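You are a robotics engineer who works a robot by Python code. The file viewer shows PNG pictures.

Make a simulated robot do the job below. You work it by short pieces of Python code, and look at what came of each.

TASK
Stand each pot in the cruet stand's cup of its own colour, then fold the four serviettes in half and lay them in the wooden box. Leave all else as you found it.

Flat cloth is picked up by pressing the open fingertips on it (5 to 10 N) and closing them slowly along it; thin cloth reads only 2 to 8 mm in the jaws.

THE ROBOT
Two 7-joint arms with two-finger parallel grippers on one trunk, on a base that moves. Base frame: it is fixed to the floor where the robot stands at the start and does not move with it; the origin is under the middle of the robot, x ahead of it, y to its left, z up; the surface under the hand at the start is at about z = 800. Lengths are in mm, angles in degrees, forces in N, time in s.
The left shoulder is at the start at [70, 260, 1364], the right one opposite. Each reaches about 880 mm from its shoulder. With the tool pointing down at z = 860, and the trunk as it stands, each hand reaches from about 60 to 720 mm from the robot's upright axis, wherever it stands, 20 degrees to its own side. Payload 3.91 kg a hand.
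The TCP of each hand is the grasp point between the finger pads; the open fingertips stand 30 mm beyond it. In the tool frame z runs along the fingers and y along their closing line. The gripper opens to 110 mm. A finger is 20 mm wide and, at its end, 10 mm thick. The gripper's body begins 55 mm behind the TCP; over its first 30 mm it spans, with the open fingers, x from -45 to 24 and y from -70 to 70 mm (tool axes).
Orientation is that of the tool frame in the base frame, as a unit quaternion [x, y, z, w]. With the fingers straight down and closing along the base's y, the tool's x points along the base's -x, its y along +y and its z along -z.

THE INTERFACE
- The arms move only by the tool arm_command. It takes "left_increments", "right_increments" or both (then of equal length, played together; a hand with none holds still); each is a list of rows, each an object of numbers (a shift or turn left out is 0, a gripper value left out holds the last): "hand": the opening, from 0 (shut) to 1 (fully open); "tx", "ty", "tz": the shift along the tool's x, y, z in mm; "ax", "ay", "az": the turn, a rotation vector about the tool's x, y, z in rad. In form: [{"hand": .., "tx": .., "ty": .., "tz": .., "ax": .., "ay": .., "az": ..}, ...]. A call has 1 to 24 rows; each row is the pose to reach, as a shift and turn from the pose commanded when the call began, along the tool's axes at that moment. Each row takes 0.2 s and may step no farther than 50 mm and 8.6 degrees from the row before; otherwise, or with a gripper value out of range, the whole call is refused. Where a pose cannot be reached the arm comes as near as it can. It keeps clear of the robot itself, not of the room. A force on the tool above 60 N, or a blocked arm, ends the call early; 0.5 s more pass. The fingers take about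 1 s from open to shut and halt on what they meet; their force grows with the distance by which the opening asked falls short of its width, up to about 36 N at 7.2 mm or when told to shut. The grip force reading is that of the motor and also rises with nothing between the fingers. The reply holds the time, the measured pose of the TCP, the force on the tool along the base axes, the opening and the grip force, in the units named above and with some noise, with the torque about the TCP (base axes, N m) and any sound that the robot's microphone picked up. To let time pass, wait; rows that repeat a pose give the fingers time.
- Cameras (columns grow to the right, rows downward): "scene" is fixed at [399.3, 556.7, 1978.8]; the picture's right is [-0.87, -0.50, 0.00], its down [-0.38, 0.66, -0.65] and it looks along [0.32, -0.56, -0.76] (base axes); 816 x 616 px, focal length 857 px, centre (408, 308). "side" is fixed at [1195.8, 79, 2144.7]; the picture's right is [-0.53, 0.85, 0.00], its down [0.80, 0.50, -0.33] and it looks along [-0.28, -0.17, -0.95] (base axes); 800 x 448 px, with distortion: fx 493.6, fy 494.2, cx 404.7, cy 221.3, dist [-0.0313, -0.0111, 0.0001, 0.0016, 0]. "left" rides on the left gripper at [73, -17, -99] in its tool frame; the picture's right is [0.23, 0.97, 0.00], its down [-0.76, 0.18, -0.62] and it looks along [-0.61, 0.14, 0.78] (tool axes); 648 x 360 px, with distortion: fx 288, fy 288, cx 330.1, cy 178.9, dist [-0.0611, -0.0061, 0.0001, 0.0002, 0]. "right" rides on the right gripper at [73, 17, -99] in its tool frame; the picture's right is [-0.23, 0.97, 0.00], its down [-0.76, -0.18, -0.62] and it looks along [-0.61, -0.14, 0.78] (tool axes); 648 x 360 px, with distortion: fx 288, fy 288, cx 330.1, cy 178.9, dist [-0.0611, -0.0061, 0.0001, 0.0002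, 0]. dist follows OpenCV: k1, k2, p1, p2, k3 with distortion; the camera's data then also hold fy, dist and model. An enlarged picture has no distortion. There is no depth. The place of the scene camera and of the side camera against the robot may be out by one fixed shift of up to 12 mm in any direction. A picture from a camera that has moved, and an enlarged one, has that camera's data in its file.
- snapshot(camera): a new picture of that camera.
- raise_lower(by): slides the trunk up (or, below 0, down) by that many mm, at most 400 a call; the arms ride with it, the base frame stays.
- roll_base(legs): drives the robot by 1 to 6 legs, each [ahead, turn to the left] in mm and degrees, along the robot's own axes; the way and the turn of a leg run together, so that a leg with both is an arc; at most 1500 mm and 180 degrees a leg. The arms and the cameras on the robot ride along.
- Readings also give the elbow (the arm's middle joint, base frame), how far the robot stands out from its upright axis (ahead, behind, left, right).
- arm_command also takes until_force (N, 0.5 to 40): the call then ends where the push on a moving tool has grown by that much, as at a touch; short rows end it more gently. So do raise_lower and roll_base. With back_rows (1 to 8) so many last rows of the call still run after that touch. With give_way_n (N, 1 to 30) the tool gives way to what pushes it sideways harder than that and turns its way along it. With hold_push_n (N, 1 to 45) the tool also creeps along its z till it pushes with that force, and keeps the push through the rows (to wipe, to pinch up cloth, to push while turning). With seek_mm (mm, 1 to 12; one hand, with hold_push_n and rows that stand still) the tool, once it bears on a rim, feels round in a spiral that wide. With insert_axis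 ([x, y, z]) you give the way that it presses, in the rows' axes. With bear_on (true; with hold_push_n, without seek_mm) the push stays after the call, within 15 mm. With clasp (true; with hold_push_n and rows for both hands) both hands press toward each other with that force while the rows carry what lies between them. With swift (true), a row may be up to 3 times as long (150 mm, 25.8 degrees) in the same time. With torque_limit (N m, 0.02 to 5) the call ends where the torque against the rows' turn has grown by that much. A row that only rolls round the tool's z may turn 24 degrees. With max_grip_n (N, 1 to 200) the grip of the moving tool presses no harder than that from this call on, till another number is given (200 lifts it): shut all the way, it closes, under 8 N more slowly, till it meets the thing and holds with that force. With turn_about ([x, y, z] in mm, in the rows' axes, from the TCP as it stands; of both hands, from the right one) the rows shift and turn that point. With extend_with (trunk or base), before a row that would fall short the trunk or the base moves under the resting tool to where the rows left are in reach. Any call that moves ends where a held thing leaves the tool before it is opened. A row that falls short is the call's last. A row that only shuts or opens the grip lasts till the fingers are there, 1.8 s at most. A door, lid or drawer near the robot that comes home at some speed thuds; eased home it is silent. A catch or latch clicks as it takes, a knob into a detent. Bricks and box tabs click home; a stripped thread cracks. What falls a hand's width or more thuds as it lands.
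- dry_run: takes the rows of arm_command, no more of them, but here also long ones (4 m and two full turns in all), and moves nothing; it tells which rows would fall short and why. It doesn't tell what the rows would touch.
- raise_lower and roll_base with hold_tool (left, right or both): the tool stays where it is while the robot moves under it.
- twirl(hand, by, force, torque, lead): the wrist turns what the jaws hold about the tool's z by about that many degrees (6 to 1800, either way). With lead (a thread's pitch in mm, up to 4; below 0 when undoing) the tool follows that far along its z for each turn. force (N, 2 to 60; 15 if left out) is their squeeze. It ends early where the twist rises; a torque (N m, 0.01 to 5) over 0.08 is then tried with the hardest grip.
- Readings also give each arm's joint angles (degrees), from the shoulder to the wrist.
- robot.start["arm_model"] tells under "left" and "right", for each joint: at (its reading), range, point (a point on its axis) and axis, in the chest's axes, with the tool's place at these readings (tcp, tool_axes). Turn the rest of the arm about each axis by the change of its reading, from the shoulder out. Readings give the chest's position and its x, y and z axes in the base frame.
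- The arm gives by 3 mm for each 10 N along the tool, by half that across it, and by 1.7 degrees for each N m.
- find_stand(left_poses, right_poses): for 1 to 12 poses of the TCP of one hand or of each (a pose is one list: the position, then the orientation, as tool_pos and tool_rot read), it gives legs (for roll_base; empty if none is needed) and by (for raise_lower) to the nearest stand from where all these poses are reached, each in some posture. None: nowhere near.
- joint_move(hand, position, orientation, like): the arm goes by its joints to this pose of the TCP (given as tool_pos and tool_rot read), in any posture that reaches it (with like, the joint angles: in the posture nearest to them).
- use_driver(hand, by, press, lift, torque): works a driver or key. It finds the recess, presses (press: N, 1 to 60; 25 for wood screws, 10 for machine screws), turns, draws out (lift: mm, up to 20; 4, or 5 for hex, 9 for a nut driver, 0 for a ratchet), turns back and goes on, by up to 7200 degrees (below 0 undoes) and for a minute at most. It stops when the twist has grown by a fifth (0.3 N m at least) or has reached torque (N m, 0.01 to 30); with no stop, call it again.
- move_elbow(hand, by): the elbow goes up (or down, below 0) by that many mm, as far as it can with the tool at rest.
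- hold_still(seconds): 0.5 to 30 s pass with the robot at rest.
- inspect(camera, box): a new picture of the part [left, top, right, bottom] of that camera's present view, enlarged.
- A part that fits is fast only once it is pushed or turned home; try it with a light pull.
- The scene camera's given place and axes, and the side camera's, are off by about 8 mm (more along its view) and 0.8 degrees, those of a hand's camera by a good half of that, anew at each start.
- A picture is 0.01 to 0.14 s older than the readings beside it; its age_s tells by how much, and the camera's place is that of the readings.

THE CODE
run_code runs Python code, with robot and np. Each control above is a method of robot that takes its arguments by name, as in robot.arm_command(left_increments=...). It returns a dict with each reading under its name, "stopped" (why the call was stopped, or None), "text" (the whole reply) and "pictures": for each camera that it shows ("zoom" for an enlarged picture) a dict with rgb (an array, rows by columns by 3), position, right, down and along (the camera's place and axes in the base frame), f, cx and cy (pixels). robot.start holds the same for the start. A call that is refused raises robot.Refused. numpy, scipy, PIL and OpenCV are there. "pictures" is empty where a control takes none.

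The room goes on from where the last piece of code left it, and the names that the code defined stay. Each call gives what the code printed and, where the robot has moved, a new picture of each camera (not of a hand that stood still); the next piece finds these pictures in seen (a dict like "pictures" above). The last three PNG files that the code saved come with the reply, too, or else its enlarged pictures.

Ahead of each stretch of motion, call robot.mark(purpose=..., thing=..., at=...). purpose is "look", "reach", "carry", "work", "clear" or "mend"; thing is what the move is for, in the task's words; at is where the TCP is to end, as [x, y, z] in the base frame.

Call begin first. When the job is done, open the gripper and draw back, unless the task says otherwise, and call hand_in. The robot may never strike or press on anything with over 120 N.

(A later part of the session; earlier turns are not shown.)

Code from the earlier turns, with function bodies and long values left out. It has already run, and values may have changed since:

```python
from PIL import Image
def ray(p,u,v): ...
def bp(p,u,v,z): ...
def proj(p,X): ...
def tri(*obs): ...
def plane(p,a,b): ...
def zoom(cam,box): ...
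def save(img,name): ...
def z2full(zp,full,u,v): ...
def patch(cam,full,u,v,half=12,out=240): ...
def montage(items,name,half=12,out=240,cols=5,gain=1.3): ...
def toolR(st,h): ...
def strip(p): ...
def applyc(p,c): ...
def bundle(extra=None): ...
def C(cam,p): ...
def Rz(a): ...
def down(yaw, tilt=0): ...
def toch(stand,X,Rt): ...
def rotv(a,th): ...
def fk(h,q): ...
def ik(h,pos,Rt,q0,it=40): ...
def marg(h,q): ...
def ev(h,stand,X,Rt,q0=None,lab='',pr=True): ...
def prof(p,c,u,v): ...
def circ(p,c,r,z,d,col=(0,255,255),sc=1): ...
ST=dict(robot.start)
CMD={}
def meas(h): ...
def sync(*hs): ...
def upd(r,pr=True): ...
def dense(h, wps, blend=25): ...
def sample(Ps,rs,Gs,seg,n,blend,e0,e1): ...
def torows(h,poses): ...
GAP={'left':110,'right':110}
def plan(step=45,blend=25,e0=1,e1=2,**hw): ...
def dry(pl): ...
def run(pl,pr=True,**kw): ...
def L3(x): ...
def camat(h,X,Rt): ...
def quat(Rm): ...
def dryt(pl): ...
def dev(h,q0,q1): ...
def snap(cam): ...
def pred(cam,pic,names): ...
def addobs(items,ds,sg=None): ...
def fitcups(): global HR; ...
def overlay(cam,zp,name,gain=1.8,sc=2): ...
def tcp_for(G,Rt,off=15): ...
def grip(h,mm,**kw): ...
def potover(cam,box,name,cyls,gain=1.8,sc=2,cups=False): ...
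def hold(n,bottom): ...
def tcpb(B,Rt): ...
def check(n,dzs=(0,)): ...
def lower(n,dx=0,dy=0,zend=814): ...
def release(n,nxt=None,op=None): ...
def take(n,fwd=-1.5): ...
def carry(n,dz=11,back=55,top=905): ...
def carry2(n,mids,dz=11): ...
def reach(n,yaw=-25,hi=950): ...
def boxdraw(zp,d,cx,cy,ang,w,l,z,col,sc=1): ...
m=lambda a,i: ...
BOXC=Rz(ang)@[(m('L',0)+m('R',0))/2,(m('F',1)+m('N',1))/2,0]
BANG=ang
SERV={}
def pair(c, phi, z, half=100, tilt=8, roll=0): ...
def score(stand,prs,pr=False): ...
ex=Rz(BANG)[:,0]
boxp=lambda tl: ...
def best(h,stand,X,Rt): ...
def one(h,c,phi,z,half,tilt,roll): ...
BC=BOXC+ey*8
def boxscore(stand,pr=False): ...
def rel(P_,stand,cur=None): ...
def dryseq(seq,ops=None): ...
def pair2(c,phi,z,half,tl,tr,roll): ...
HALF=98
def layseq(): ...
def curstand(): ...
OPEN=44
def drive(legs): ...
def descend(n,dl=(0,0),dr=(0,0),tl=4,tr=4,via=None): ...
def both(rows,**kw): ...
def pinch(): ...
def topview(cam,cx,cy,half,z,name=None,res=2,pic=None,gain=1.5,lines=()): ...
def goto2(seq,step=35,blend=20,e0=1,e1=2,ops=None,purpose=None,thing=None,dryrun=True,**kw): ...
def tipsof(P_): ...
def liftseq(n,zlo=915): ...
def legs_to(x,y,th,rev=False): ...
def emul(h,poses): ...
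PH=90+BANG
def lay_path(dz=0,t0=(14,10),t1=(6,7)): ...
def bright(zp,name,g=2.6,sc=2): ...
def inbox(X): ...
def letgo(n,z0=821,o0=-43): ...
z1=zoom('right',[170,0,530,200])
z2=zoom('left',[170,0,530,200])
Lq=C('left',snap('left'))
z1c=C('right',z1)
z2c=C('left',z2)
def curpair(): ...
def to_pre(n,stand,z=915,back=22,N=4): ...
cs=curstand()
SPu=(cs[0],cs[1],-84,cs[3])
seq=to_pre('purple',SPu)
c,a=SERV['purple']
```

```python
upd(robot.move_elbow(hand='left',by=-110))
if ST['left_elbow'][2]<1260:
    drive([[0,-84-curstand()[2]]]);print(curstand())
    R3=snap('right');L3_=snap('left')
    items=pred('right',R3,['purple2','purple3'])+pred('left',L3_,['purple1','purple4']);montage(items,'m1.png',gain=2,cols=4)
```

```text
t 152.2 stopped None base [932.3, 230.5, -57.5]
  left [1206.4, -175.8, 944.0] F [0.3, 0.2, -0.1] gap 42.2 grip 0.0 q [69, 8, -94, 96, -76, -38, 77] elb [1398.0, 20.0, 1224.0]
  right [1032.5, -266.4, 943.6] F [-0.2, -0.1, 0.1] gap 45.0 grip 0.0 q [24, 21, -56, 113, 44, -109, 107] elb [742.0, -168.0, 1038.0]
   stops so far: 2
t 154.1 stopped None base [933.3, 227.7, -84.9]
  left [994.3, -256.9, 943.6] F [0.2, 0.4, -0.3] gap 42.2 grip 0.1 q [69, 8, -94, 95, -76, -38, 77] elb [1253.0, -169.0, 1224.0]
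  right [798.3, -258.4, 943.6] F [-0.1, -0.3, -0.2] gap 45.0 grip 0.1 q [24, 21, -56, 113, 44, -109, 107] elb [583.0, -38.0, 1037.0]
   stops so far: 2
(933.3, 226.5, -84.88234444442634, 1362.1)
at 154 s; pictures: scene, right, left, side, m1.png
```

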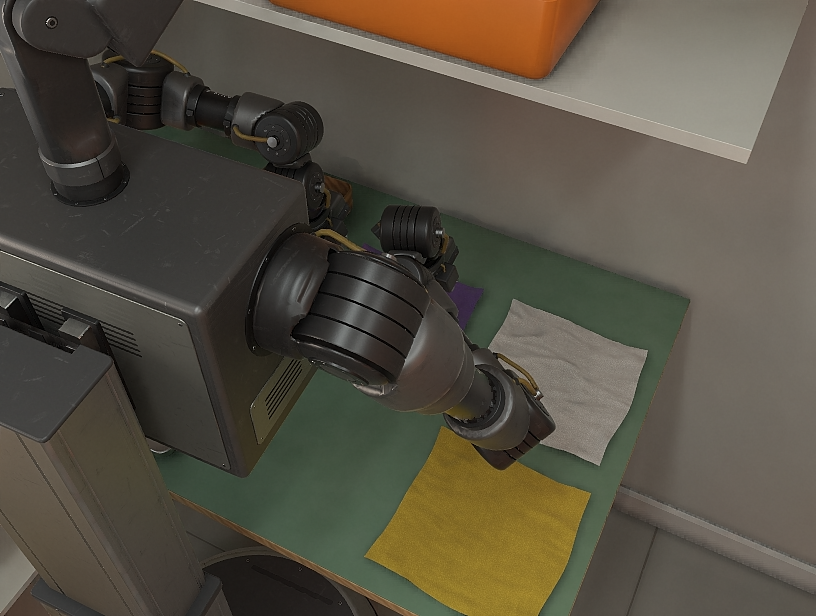

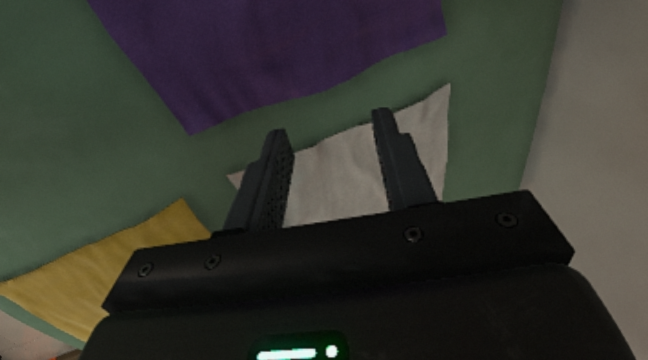

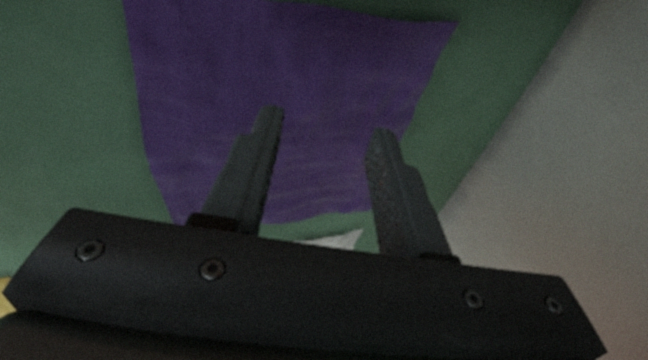

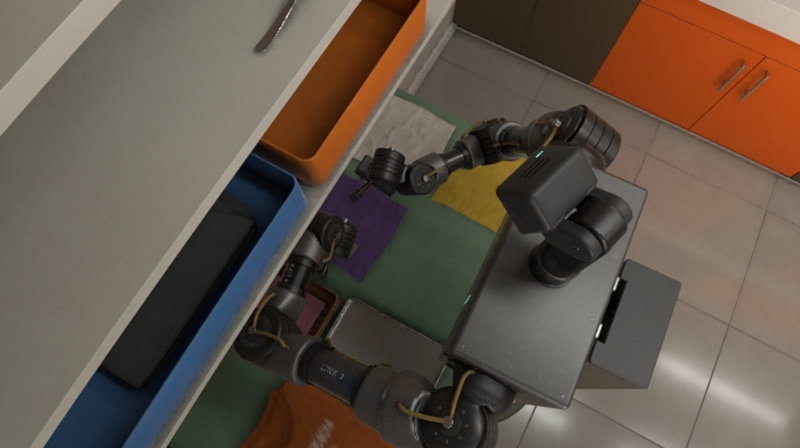

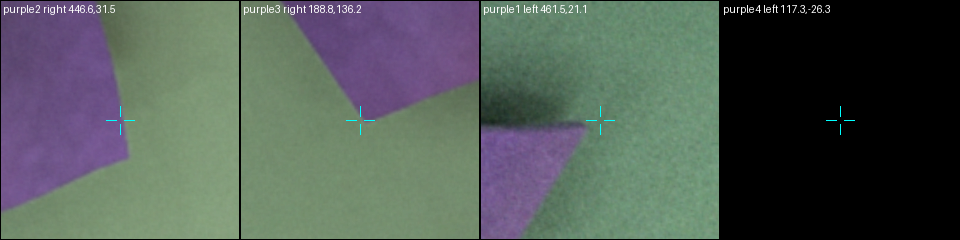

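```python
def pinch():
    r=both([{'hand':g/110} for g in(36,28,20,13,0,0)],hold_push_n=7);GAP['left']=GAP['right']=0;return r
def press(n):
    robot.mark(purpose='work',thing=n+' serviette',at=L3(CMD['right'][0]-[0,0,6]));both([{'tz':0.0}]*5,hold_push_n=7)
    return min(ST['left_contact_force'][2],ST['right_contact_force'][2])>4.5
if descend('purple',dl=(0,0.5)) and press('purple'): pinch()
```

```text
every row is in reach
t 155.8 stopped None base [933.3, 227.7, -84.9]
  left [1003.0, -287.0, 837.8] F [0.3, -0.1, -0.1] gap 42.2 grip 0.1 q [64, 0, -99, 57, -65, -14, 51] elb [1197.0, -160.0, 1194.0]
  right [806.9, -292.1, 837.8] F [0.0, -0.1, -0.2] gap 45.0 grip 0.0 q [20, 1, -30, 79, 44, -101, 79] elb [703.0, -22.0, 1018.0]
   left joints allow a turn about the tool's z of: [250.0, -190.0] | right joints allow a turn about the tool's z of: [120.0, -340.0] | stops so far: 2
t 157.2 stopped None base [933.3, 227.7, -84.9]
  left [1002.3, -286.5, 832.0] F [1.3, 0.2, 6.9] gap 42.2 grip 0.1 q [64, -1, -100, 55, -64, -14, 50] elb [1193.0, -158.0, 1191.0]
  right [806.1, -292.0, 831.7] F [-0.8, 0.2, 7.5] gap 42.2 grip 2.2 q [20, 0, -29, 77, 43, -100, 78] elb [707.0, -20.0, 1017.0]
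   left joints allow a turn about the tool's z of: [250.0, -200.0] | right joints allow a turn about the tool's z of: [120.0, -340.0] | stops so far: 2
t 164.6 stopped None base [933.3, 227.7, -84.9]
  left [1001.6, -286.4, 832.0] F [1.3, 0.2, 6.2] gap 2.7 grip 4.4 q [64, -1, -100, 55, -64, -14, 50] elb [1192.0, -158.0, 1190.0]
  right [806.2, -291.1, 831.8] F [0.6, 2.1, 7.0] gap 4.2 grip 6.5 q [20, 0, -29, 78, 43, -100, 78] elb [707.0, -20.0, 1017.0]
   left joints allow a turn about the tool's z of: [250.0, -200.0] | right joints allow a turn about the tool's z of: [120.0, -340.0] | stops so far: 2
at 165 s; pictures: scene, right, left, side
```

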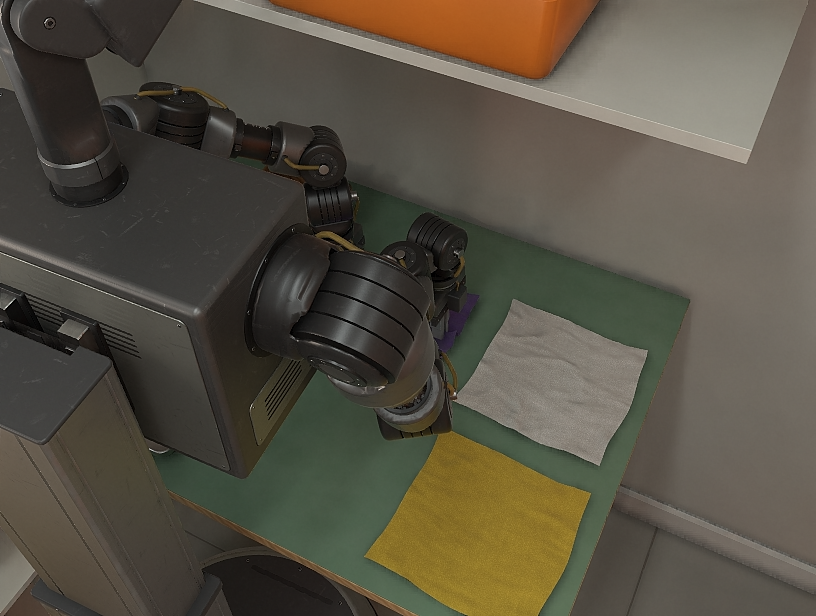

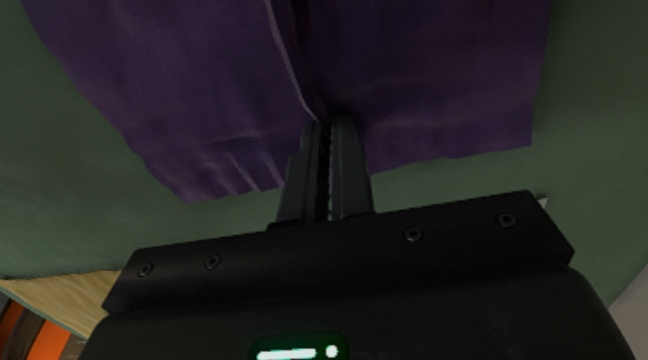

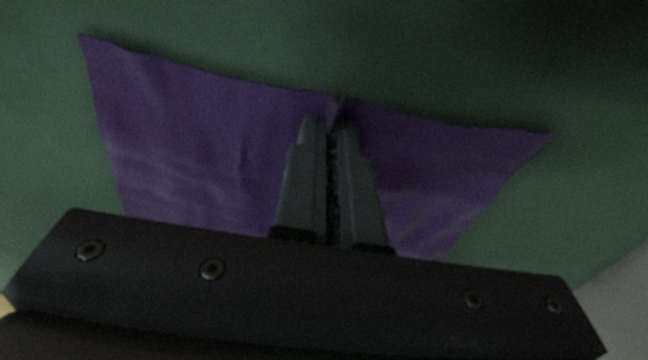

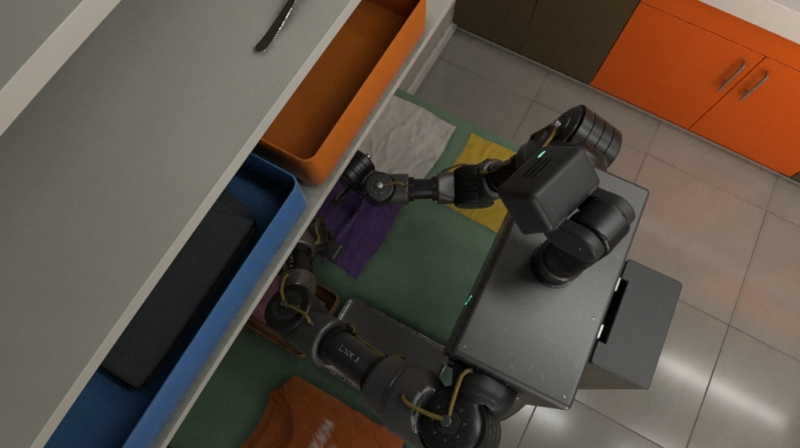

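```python
c,a=SERV['purple']
r=goto2([pair2(c,a,850,HALF,5,5,6)],step=20,purpose='work',thing='purple serviette')
seq=[pair2(c,a,915,HALF,7,7,18),pair2(c+[0,-5,0],a+12,972,HALF,9,9,27)]
for h in('left','right'): print(h,[ (e.round(),q.round()) for e,q in emul(h,[P_[h] for P_ in seq])])
print(dryseq(seq))
```

```text
every row is in reach 4
t 165.8 stopped None base [933.3, 227.7, -84.9]
  left [1003.6, -284.5, 876.8] F [-0.1, 0.4, -0.3] gap 2.7 grip 5.3 q [66, 5, -96, 72, -67, -23, 59] elb [1231.0, -164.0, 1208.0]
  right [807.2, -289.8, 876.9] F [0.6, 0.1, -0.1] gap 2.1 grip 36.3 q [21, 7, -40, 90, 46, -106, 86] elb [667.0, -27.0, 1019.0]
   left joints allow a turn about the tool's z of: [260.0, -130.0] | right joints allow a turn about the tool's z of: [100.0, -100.0] | stops so far: 2
left [(array([1269., -169., 1233.]), array([ 70.,  11., -95.,  93., -69., -35.,  71.])), (array([1241., -184., 1267.]), array([ 76.,   6., -98., 106., -84., -44., 106.]))]
right [(array([ 602.,  -59., 1045.]), array([  28.,   18.,  -57.,  106.,   47., -109.,  104.])), (array([ 581.,  -74., 1061.]), array([  31.,   22.,  -58.,  115.,   44., -106.,   99.]))]
every row is in reach
at 166 s; pictures: scene, right, left, side
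```

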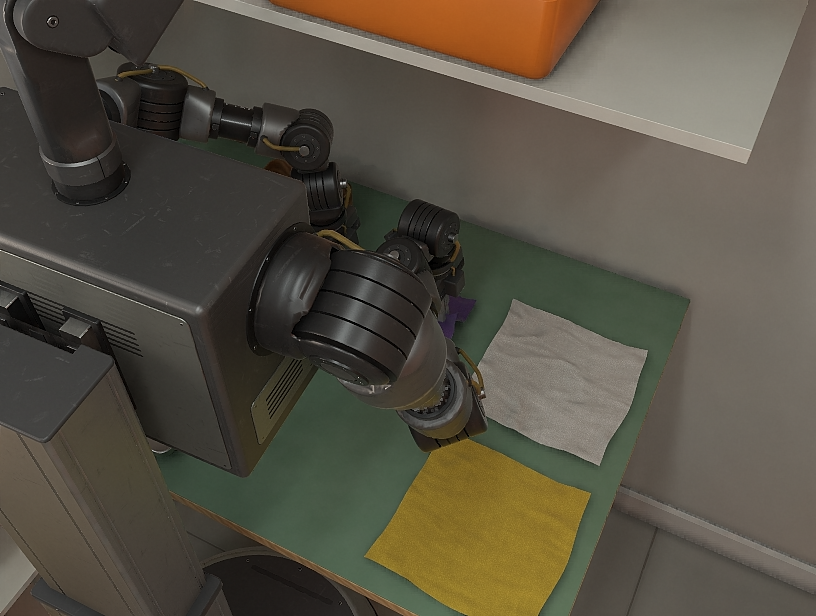

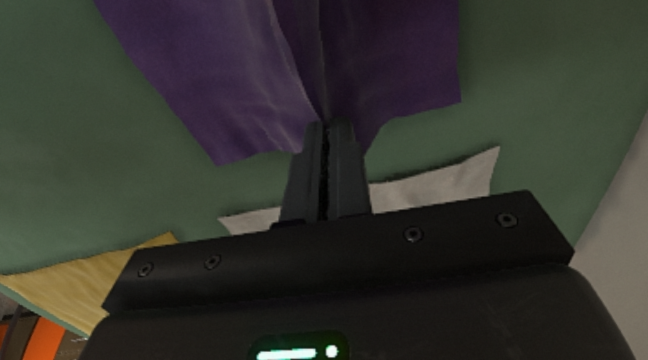

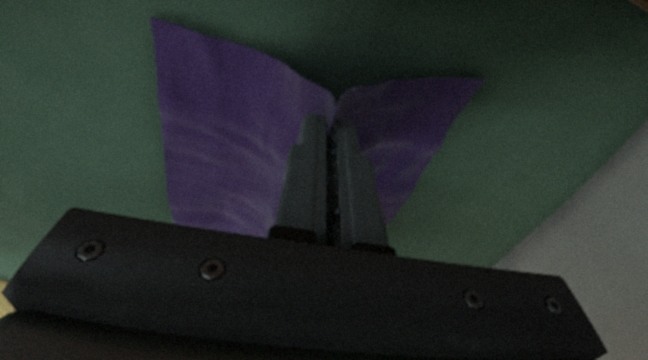

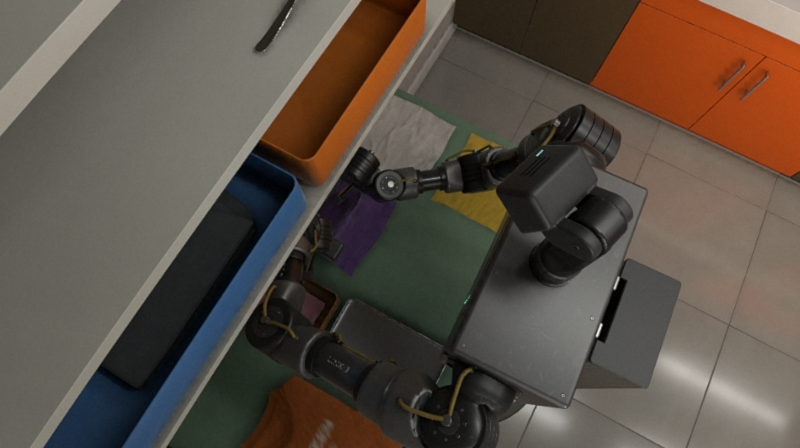

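```python
seq=[pair2(c,a,915,HALF,13,7,17),pair2(c+[0,-3,0],a+6,968,HALF,22,9,26)]
em=emul('left',[P_['left'] for P_ in seq]);print([(e.round(),q.round()) for e,q in em])
if em[-1][0][2]<1260 and em[-1][1][4]>-78:
    r=goto2(seq,step=28,purpose='work',thing='purple serviette')
```

```text
[(array([1298., -159., 1226.]), array([ 69.,  15., -93.,  95., -63., -33.,  64.])), (array([1340., -146., 1230.]), array([ 69.,  22., -91., 110., -58., -43.,  68.]))]
every row is in reach 7
t 167.7 stopped None base [933.3, 227.7, -84.9]
  left [1009.5, -267.3, 989.7] F [-0.4, 0.0, -0.1] gap 2.6 grip 4.2 q [69, 22, -91, 110, -57, -43, 68] elb [1339.0, -146.0, 1229.0]
  right [808.3, -292.0, 991.9] F [0.7, 0.1, -0.4] gap 2.1 grip 35.8 q [32, 23, -62, 115, 41, -109, 110] elb [577.0, -81.0, 1066.0]
   left joints allow a turn about the tool's z of: [260.0, -110.0] | right joints allow a turn about the tool's z of: [70.0, -100.0] | stops so far: 2
at 168 s; pictures: scene, right, left, side
```

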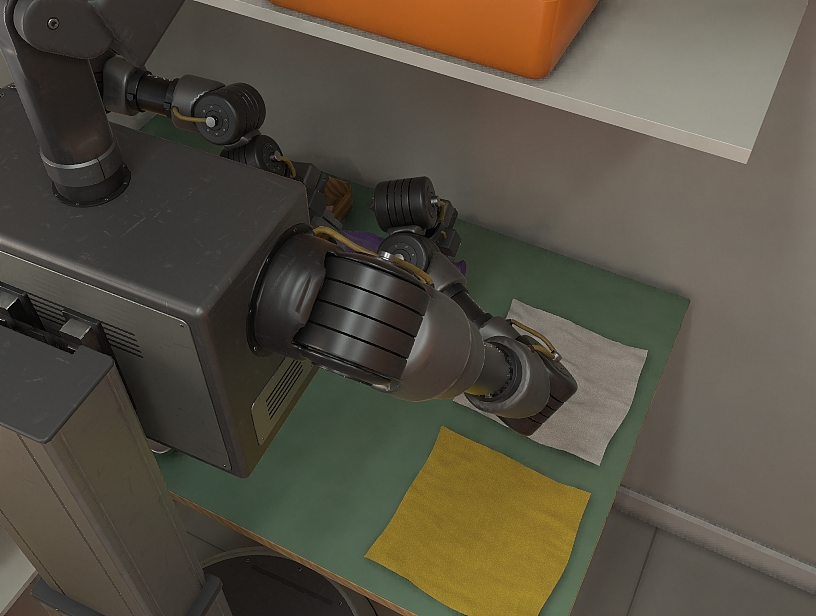

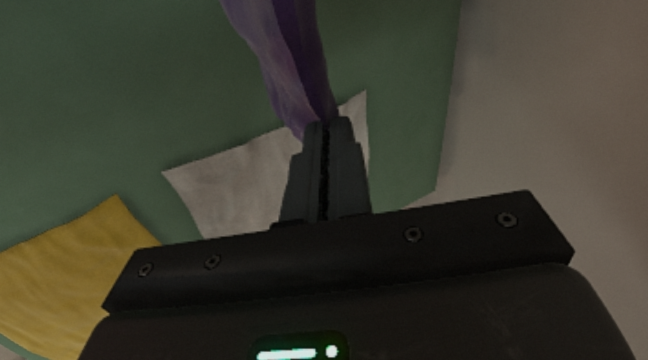

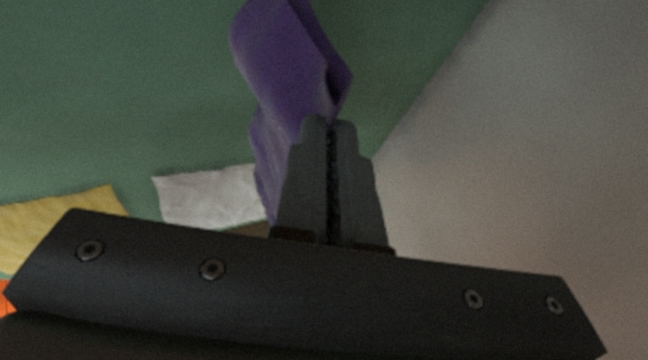

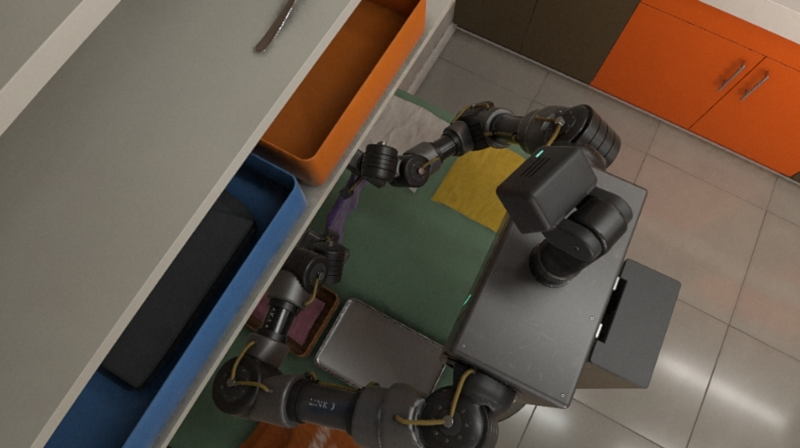

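```python
robot.mark(purpose='carry',thing='purple serviette',at=L3(lay_path(4)[-1]['right'][0]))
drive([[0,-58-curstand()[2]]])
def swing(tl0,tr0,r0,N=4):
    c0,a0=curpair();c1=np.r_[(BC+ex*62)[:2],970]
    return [pair2(c0+(c1-c0)*s_,a0+(PH-a0)*s_,c0[2]+(970-c0[2])*s_,HALF,tl0+(14-tl0)*s_,tr0+(10-tr0)*s_,r0+(20-r0)*s_) for s_ in np.linspace(0,1,N+1)[1:-1]]
def lay(n,dz,tl0,tr0,r0):
    sw=swing(tl0,tr0,r0);lp=lay_path(dz);seq=sw+lp
    print([(e.round(),int(q[4])) for e,q in emul('left',[P_['left'] for P_ in seq])])
    w=lambda s_:{h:[P_[h] for P_ in s_] for h in('left','right')}
    p1=plan(step=38,blend=15,e1=1,**w(sw+lp[:1]))
    keep=dict(CMD)
    for h in CMD: CMD[h]=lp[0][h]
    p2=plan(step=21,blend=10,e0=0,**w(lp[1:]));CMD.update(keep)
    pl={h:p1[h]+p2[h] for h in p1};t_=dryt(pl);print(t_,len(pl['left']))
    if 'every' in t_:
        robot.mark(purpose='carry',thing=n+' serviette',at=L3(lp[-1]['right'][0]));run(pl)
        z1=zoom('right',[240,0,560,178]);bright(z1,'a.png',2.6);z2=zoom('left',[280,60,600,238]);bright(z2,'b.png',3);return True
lay('purple',4,22,9,26)
```

```text
t 169.8 stopped None base [934.7, 224.5, -58.4]
  left [1220.3, -181.8, 989.9] F [-0.3, 0.2, -0.1] gap 2.6 grip 4.1 q [69, 22, -91, 110, -57, -44, 68] elb [1463.0, 74.0, 1229.0]
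  right [1051.0, -293.4, 991.3] F [0.2, 0.4, 0.0] gap 2.1 grip 35.4 q [32, 23, -62, 115, 41, -109, 111] elb [749.0, -208.0, 1067.0]
   stops so far: 2
[(array([1436.,   42., 1237.]), -72), (array([1402.,    6., 1256.]), -84), (array([1366.,  -27., 1295.]), -84), (array([1331.,  -47., 1313.]), -84), (array([1333.,  -45., 1311.]), -84), (array([1323.,  -47., 1299.]), -82), (array([1313.,  -49., 1289.]), -80), (array([1287.,  -51., 1261.]), -75), (array([1263.,  -48., 1236.]), -70), (array([1246.,  -44., 1218.]), -65)]
every row is in reach 24
t 176.2 stopped None base [934.7, 224.5, -58.4]
  left [1135.1, -228.8, 854.2] F [0.2, -0.1, 0.1] gap 2.6 grip 4.6 q [70, -17, -116, 54, -63, -14, 136] elb [1244.0, -48.0, 1226.0]
  right [1145.8, -424.1, 854.9] F [-0.1, 0.6, 0.0] gap 2.1 grip 36.4 q [40, -4, -9, 46, -14, -76, 52] elb [913.0, -181.0, 1095.0]
   left joints allow a turn about the tool's z of: [320.0, -90.0] | right joints allow a turn about the tool's z of: [100.0, -350.0] | stops so far: 2
at 176 s; pictures: scene, right, left, side, a.png, b.png
```

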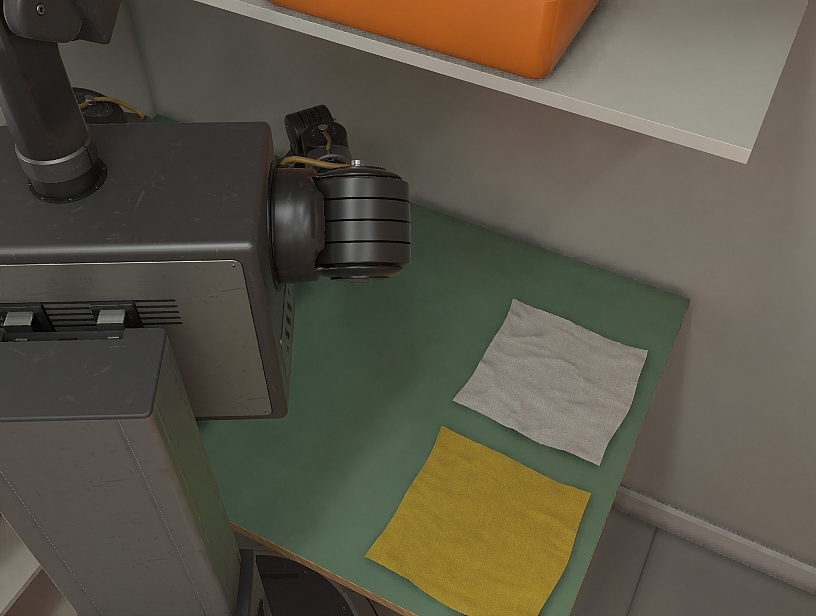

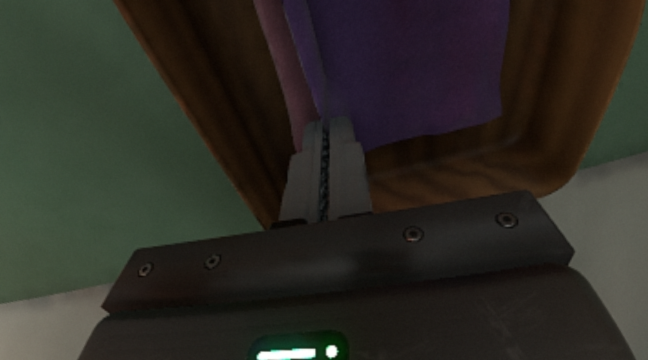

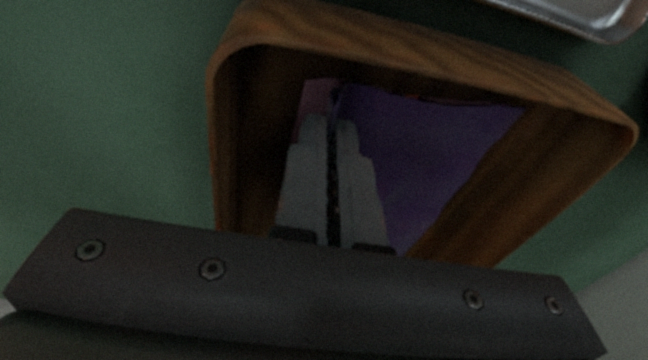

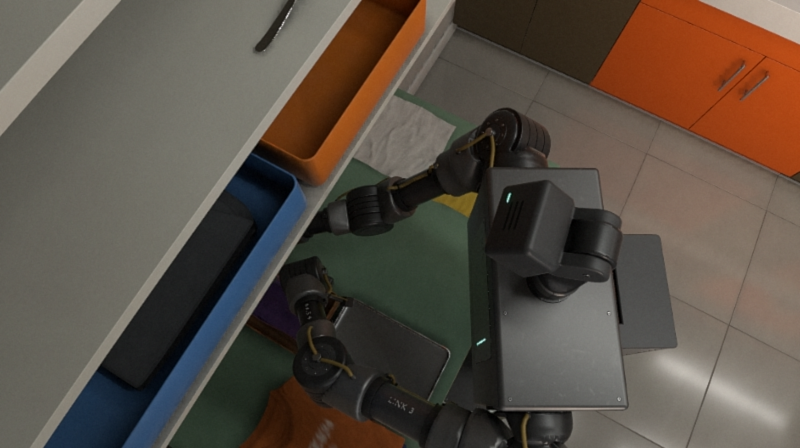

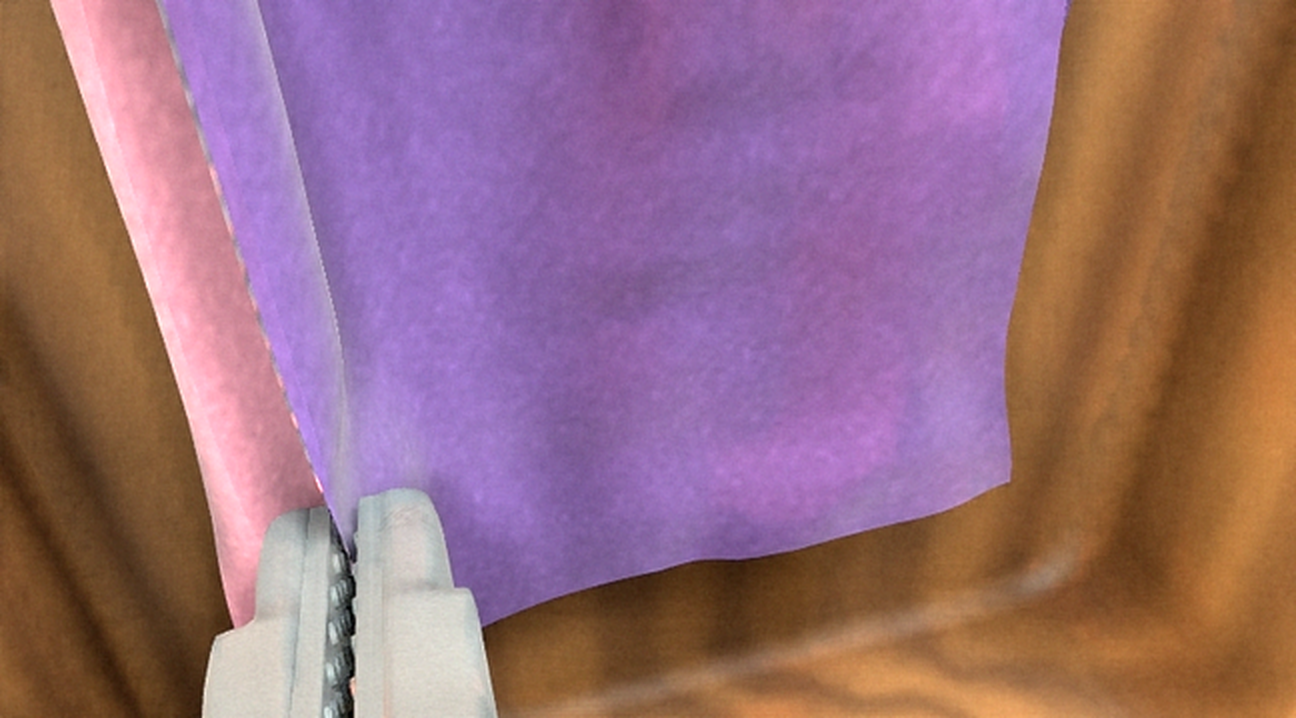

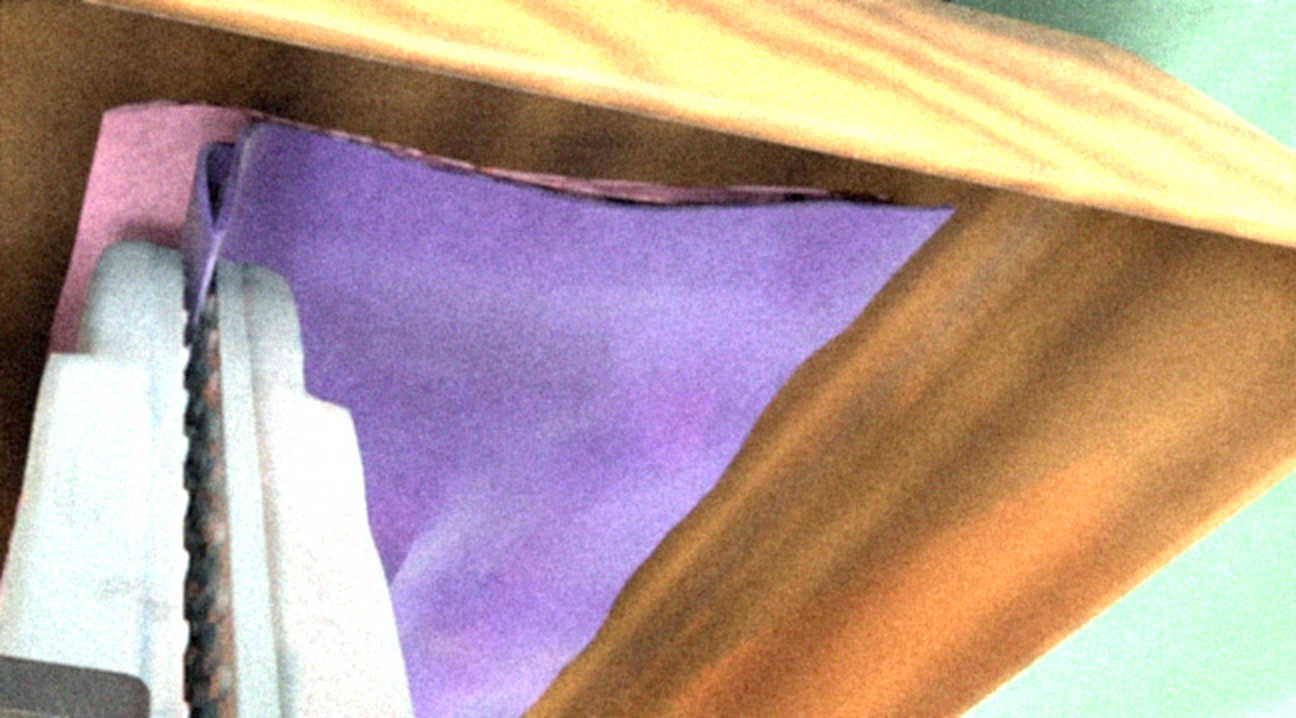

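```python
r=letgo('purple',z0=825)
z1=zoom('right',[170,0,530,200]);bright(z1,'a.png',2.2);z2=zoom('left',[170,0,530,200]);bright(z2,'b.png',2.8)
```

```text
t 176.9 stopped None base [934.7, 224.5, -58.4]
  left [1135.1, -229.0, 855.0] F [0.2, 0.3, -0.2] gap 23.7 grip 0.1 q [70, -17, -116, 54, -63, -14, 136] elb [1245.0, -48.0, 1227.0]
  right [1145.8, -424.3, 854.7] F [0.0, 0.0, 0.1] gap 24.2 grip 0.1 q [41, -4, -9, 45, -14, -76, 52] elb [913.0, -182.0, 1095.0]
   left joints allow a turn about the tool's z of: [320.0, -90.0] | right joints allow a turn about the tool's z of: [100.0, -350.0] | stops so far: 2
every row is in reach 6
t 178.8 stopped None base [934.7, 224.5, -58.4]
  left [1125.2, -228.6, 944.3] F [0.2, 0.2, -0.2] gap 44.6 grip 0.1 q [79, -14, -108, 71, -72, -15, 147] elb [1273.0, -60.0, 1283.0]
  right [1135.4, -423.9, 944.8] F [-0.3, -0.2, -0.1] gap 44.2 grip 0.0 q [38, -5, -4, 67, -16, -94, 51] elb [910.0, -169.0, 1083.0]
   left joints allow a turn about the tool's z of: [330.0, -30.0] | right joints allow a turn about the tool's z of: [130.0, -360.0] | stops so far: 2
at 179 s; pictures: scene, right, left, side, a.png, b.png
```

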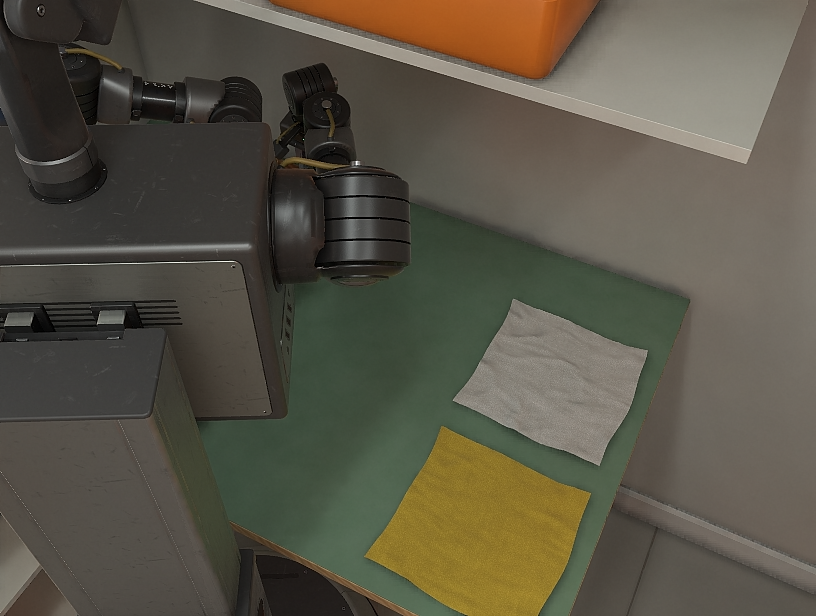

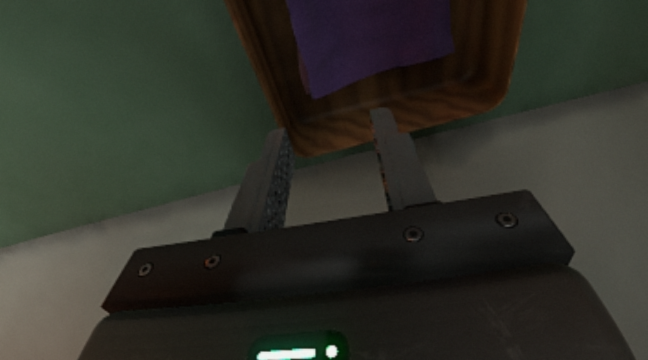

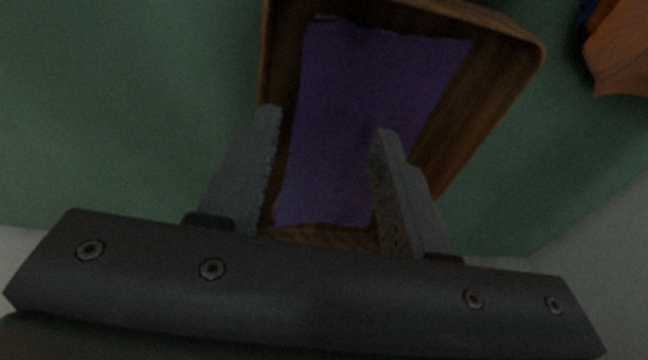

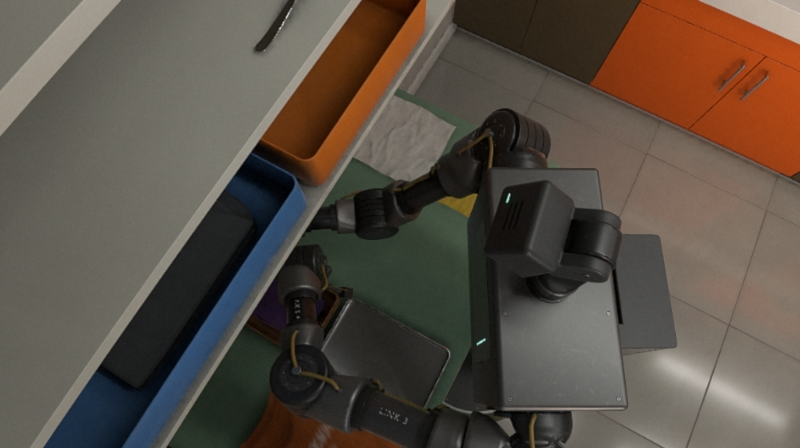

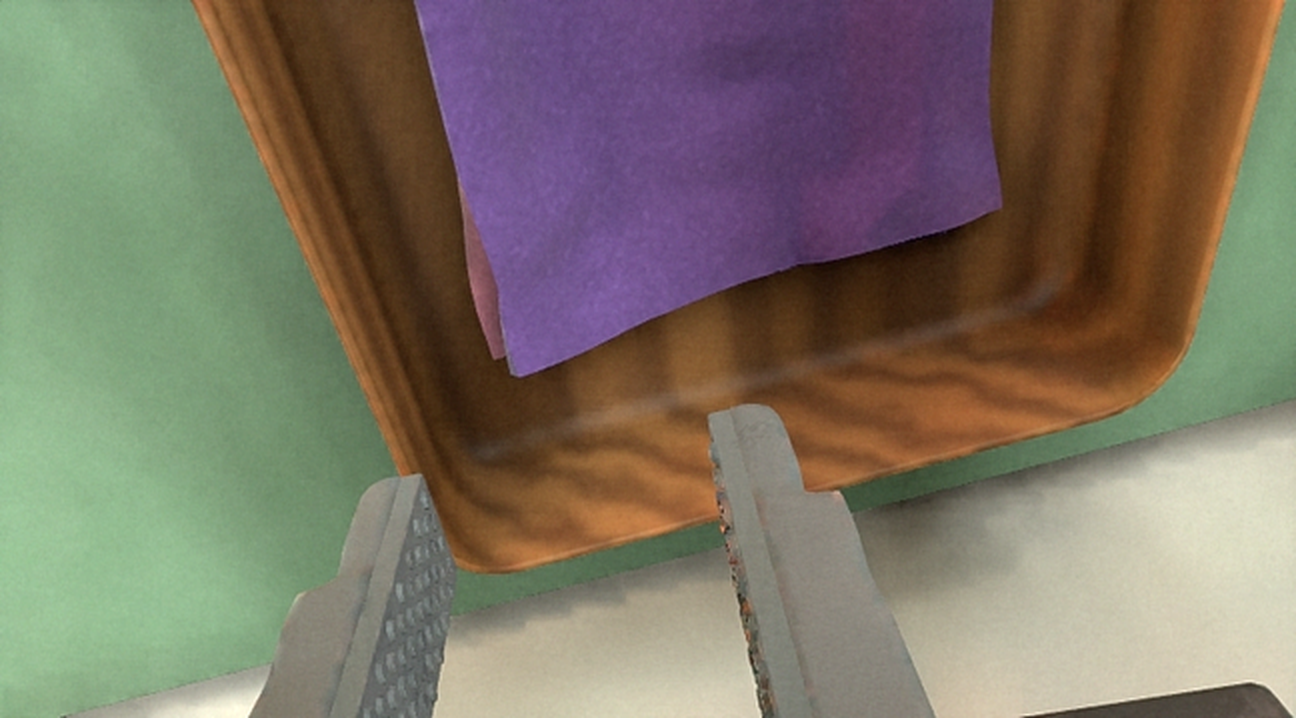

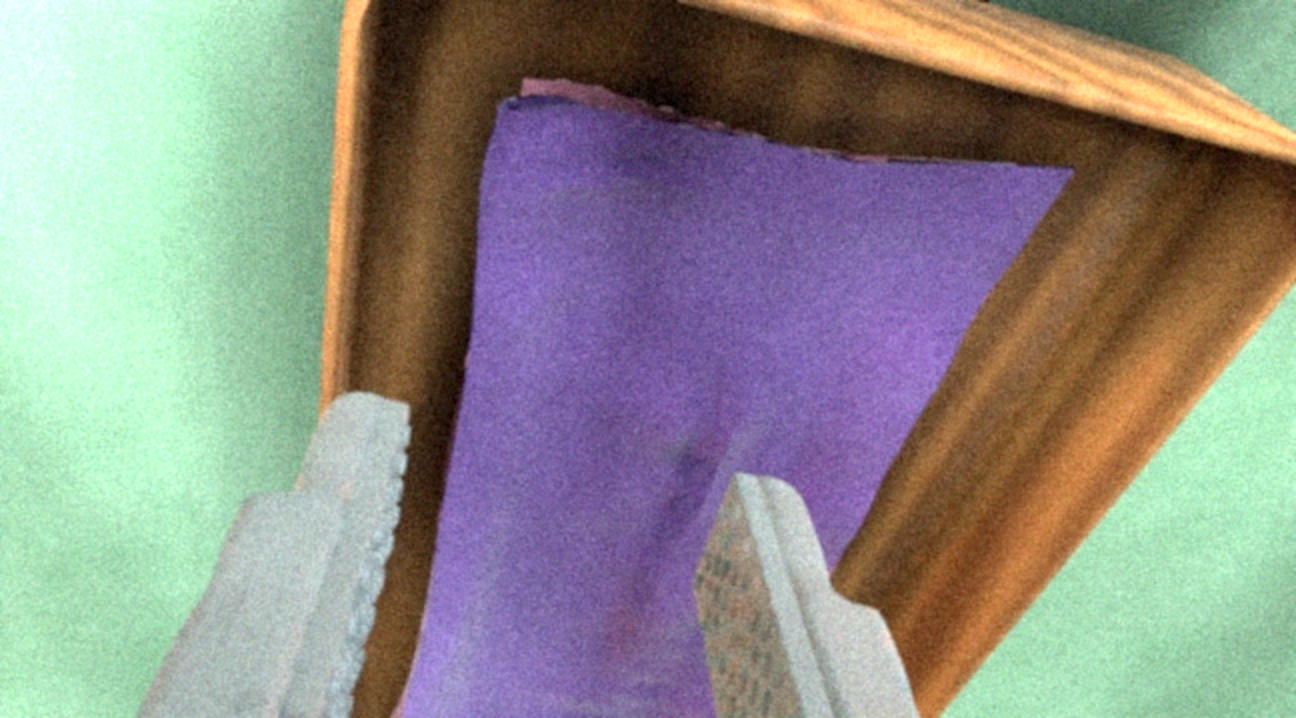

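```python
Lq=C('left',snap('left'));z1c=C('right',z1);z2c=C('left',z2)
print('far fold',inbox(bp(z1c,514/2,376/2,818)),'far free',inbox(bp(z1c,1001/2,208/2,812)),'near fold',inbox(bp(z2c,500/2,103/2,817)),'near free',inbox(bp(z2c,1074/2,169/2,812)))
cs=curstand();c,a=SERV['white']
def to_pre(n,stand,z=890,back=18,N=4,tl=14,tr=6,roll=12):
    c,a=SERV[n];f=Rz(stand[2])[:,0]
    pre=rel(pair2(c-f*back,a,z,HALF,5,5,18),stand);t=tipsof(pre);c1=(t['left']+t['right'])/2;v=t['left']-t['right'];a1=np.degrees(np.arctan2(v[1],v[0]));c0,a0=curpair()
    return [pair2(c0+(c1-c0)*s_,a0+(a1-a0)*s_,c0[2]+(z-c0[2])*s_,HALF,8+(tl-8)*s_,9+(tr-9)*s_,6+(roll-6)*min(1,1.5*s_)) for s_ in np.linspace(0,1,N+1)[1:]]
for th in(-108,-113,-118):
    SW=(cs[0],cs[1],th,cs[3]);seq=to_pre('white',SW)+[rel(P_,SW) for P_ in(pair2(c,a,830,HALF,7,7,2),pair2(c,a,801,HALF,7,7,0),pair2(c,a,915,HALF,13,7,15),pair2(c,a+3,968,HALF,22,9,22))]
    print(th,dryseq(seq))
    for h in('left','right'): print('  ',h,[(int(e[2]),q[[1,3,4,5]].round().astype(int).tolist()) for e,q in emul(h,[P_[h] for P_ in seq])][3:])
```

```text
far fold [ -63.7 -122.5  818. ] far free [  63.2 -118.   812. ] near fold [-62.7 124.7 817. ] near free [ 62.8 135.3 812. ]
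-108 left hand would fall short: row 6 (row 6: the arm would meet the robot's body; short by 15.0 mm and 1.0 degrees; another posture of the arm reaches the last pose; with extend_with the robot looks for a place from which the rows are in reach)
   left [(1290, [-7, 72, -48, -14]), (1235, [-20, 34, -50, 13]), (1195, [-23, 18, -43, 29]), (1286, [-7, 70, -56, -19]), (1311, [-1, 87, -55, -32])]
   right [(1037, [1, 81, 1, -95]), (1071, [1, 56, 1, -88]), (1083, [0, 46, 1, -82]), (1043, [1, 83, 1, -95]), (1040, [0, 93, -1, -97])]
-113 every row is in reach
   left [(1292, [-1, 79, -49, -17]), (1245, [-10, 48, -50, 6]), (1219, [-13, 36, -48, 12]), (1307, [-2, 78, -53, -18]), (1335, [3, 93, -52, -32])]
   right [(1050, [-2, 75, 1, -92]), (1095, [-4, 46, 2, -84]), (1116, [-5, 33, 2, -76]), (1057, [-2, 76, 1, -92]), (1052, [-3, 87, 0, -94])]
-118 right hand would fall short: row 6 (row 6: the arm is stretched; short by 10.0 mm and 1.0 degrees; another posture of the arm reaches the last pose; with extend_with the robot looks for a place from which the rows are in reach)
   left [(1294, [6, 85, -50, -21]), (1251, [-2, 58, -50, 1]), (1227, [-4, 49, -47, 5]), (1311, [5, 84, -53, -21]), (1339, [8, 99, -54, -35])]
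   right [(1067, [-6, 68, 2, -89]), (1131, [-9, 32, 2, -77]), (1190, [-12, 4, 0, -61]), (1509, [-21, 2, -6, -4]), (1708, [-20, 2, -25, 65])]
at 179 s; pictures: scene, side
```

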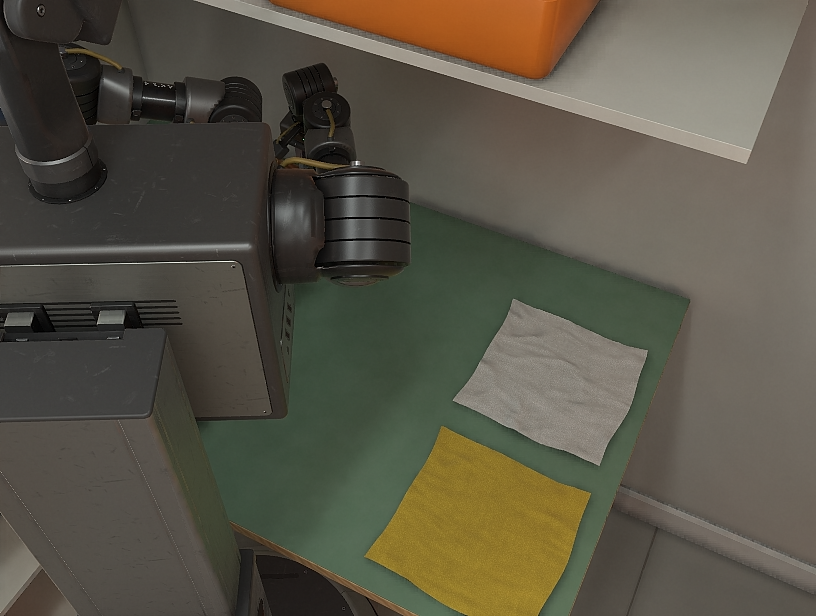

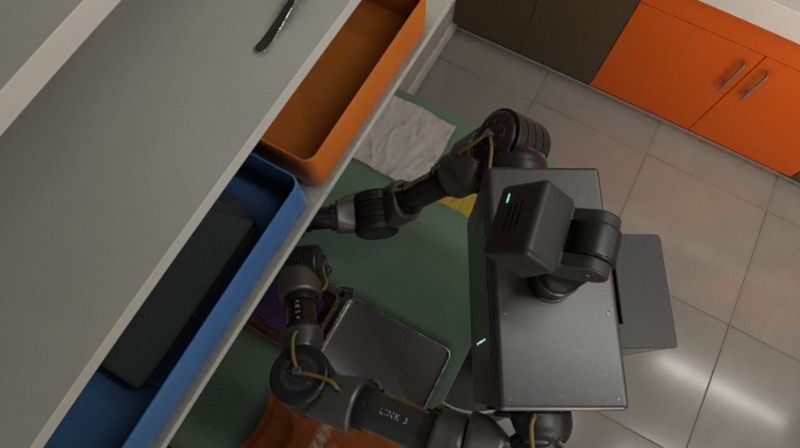

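```python
SW=(cs[0],cs[1],-112.5,cs[3])
r=goto2(to_pre('white',SW,z=895),step=42,purpose='reach',thing='white serviette')
if r is not None and not r['stopped']:
    upd(robot.move_elbow(hand='left',by=float(1205-ST['left_elbow'][2])))
    if ST['left_elbow'][2]<1250:
        drive([[0,-112.3-curstand()[2]]]);print(curstand())
        R3=snap('right');L3_=snap('left')
        items=pred('right',R3,['white2','white3'])+pred('left',L3_,['white1','white4']);montage(items,'m1.png',gain=1.6,cols=4)
        c,a=SERV['white'];seq=[pair2(c,a,830,HALF,6,7,2),pair2(c,a,800,HALF,6,7,0),pair2(c,a,915,HALF,13,7,15),pair2(c,a+3,968,HALF,22,9,22)]
        print(dryseq(seq))
        for h in('left','right'): print('  ',h,[(e.round(),q[[1,3,4,5]].round().astype(int).tolist()) for e,q in emul(h,[P_[h] for P_ in seq])])
```

```text
every row is in reach 8
t 180.9 stopped None base [934.7, 224.5, -58.4]
  left [1210.5, -250.0, 923.7] F [0.1, 0.3, -0.2] gap 44.6 grip 0.1 q [83, -1, -119, 79, -49, -17, 102] elb [1356.0, -33.0, 1297.0]
  right [1095.8, -413.7, 924.2] F [0.0, 0.2, 0.1] gap 44.2 grip 0.0 q [30, -2, -10, 77, 2, -94, 75] elb [875.0, -144.0, 1049.0]
   left joints allow a turn about the tool's z of: [290.0, -160.0] | right joints allow a turn about the tool's z of: [180.0, -360.0] | stops so far: 2
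t 182.2 stopped None base [934.7, 224.5, -58.4]
  left [1211.2, -249.7, 923.5] F [0.2, 0.4, -0.2] gap 44.6 grip 0.0 q [65, 4, -86, 74, -68, -36, 82] elb [1367.0, 6.0, 1204.0]
  right [1096.5, -413.5, 924.3] F [-0.2, 0.0, -0.2] gap 44.2 grip 0.1 q [30, -2, -10, 77, 2, -94, 75] elb [875.0, -144.0, 1050.0]
   stops so far: 2
t 185.2 stopped None base [931.2, 225.9, -113.0]
  left [705.0, -276.3, 923.1] F [0.2, 0.1, -0.1] gap 44.6 grip 0.0 q [65, 4, -86, 74, -68, -36, 82] elb [1003.0, -255.0, 1204.0]
  right [505.7, -277.7, 924.2] F [-0.2, 0.1, 0.0] gap 44.2 grip 0.1 q [30, -2, -10, 77, 2, -94, 75] elb [597.0, 59.0, 1050.0]
   stops so far: 2
(933.0, 226.1, -113.17301069887304, 1361.6)
every row is in reach
   left [(array([ 934., -213., 1202.]), [-8, 36, -65, -17]), (array([ 897., -175., 1195.]), [-16, 16, -60, -8]), (array([ 997., -259., 1217.]), [3, 73, -71, -37]), (array([1025., -274., 1225.]), [8, 90, -72, -47])]
   right [(array([ 590.,    3., 1097.]), [-4, 46, 2, -83]), (array([ 591.,  -17., 1119.]), [-5, 31, 2, -75]), (array([ 596.,   47., 1058.]), [-2, 76, 2, -92]), (array([ 601.,   53., 1053.]), [-3, 87, 1, -94])]
at 185 s; pictures: scene, right, left, side, m1.png
```

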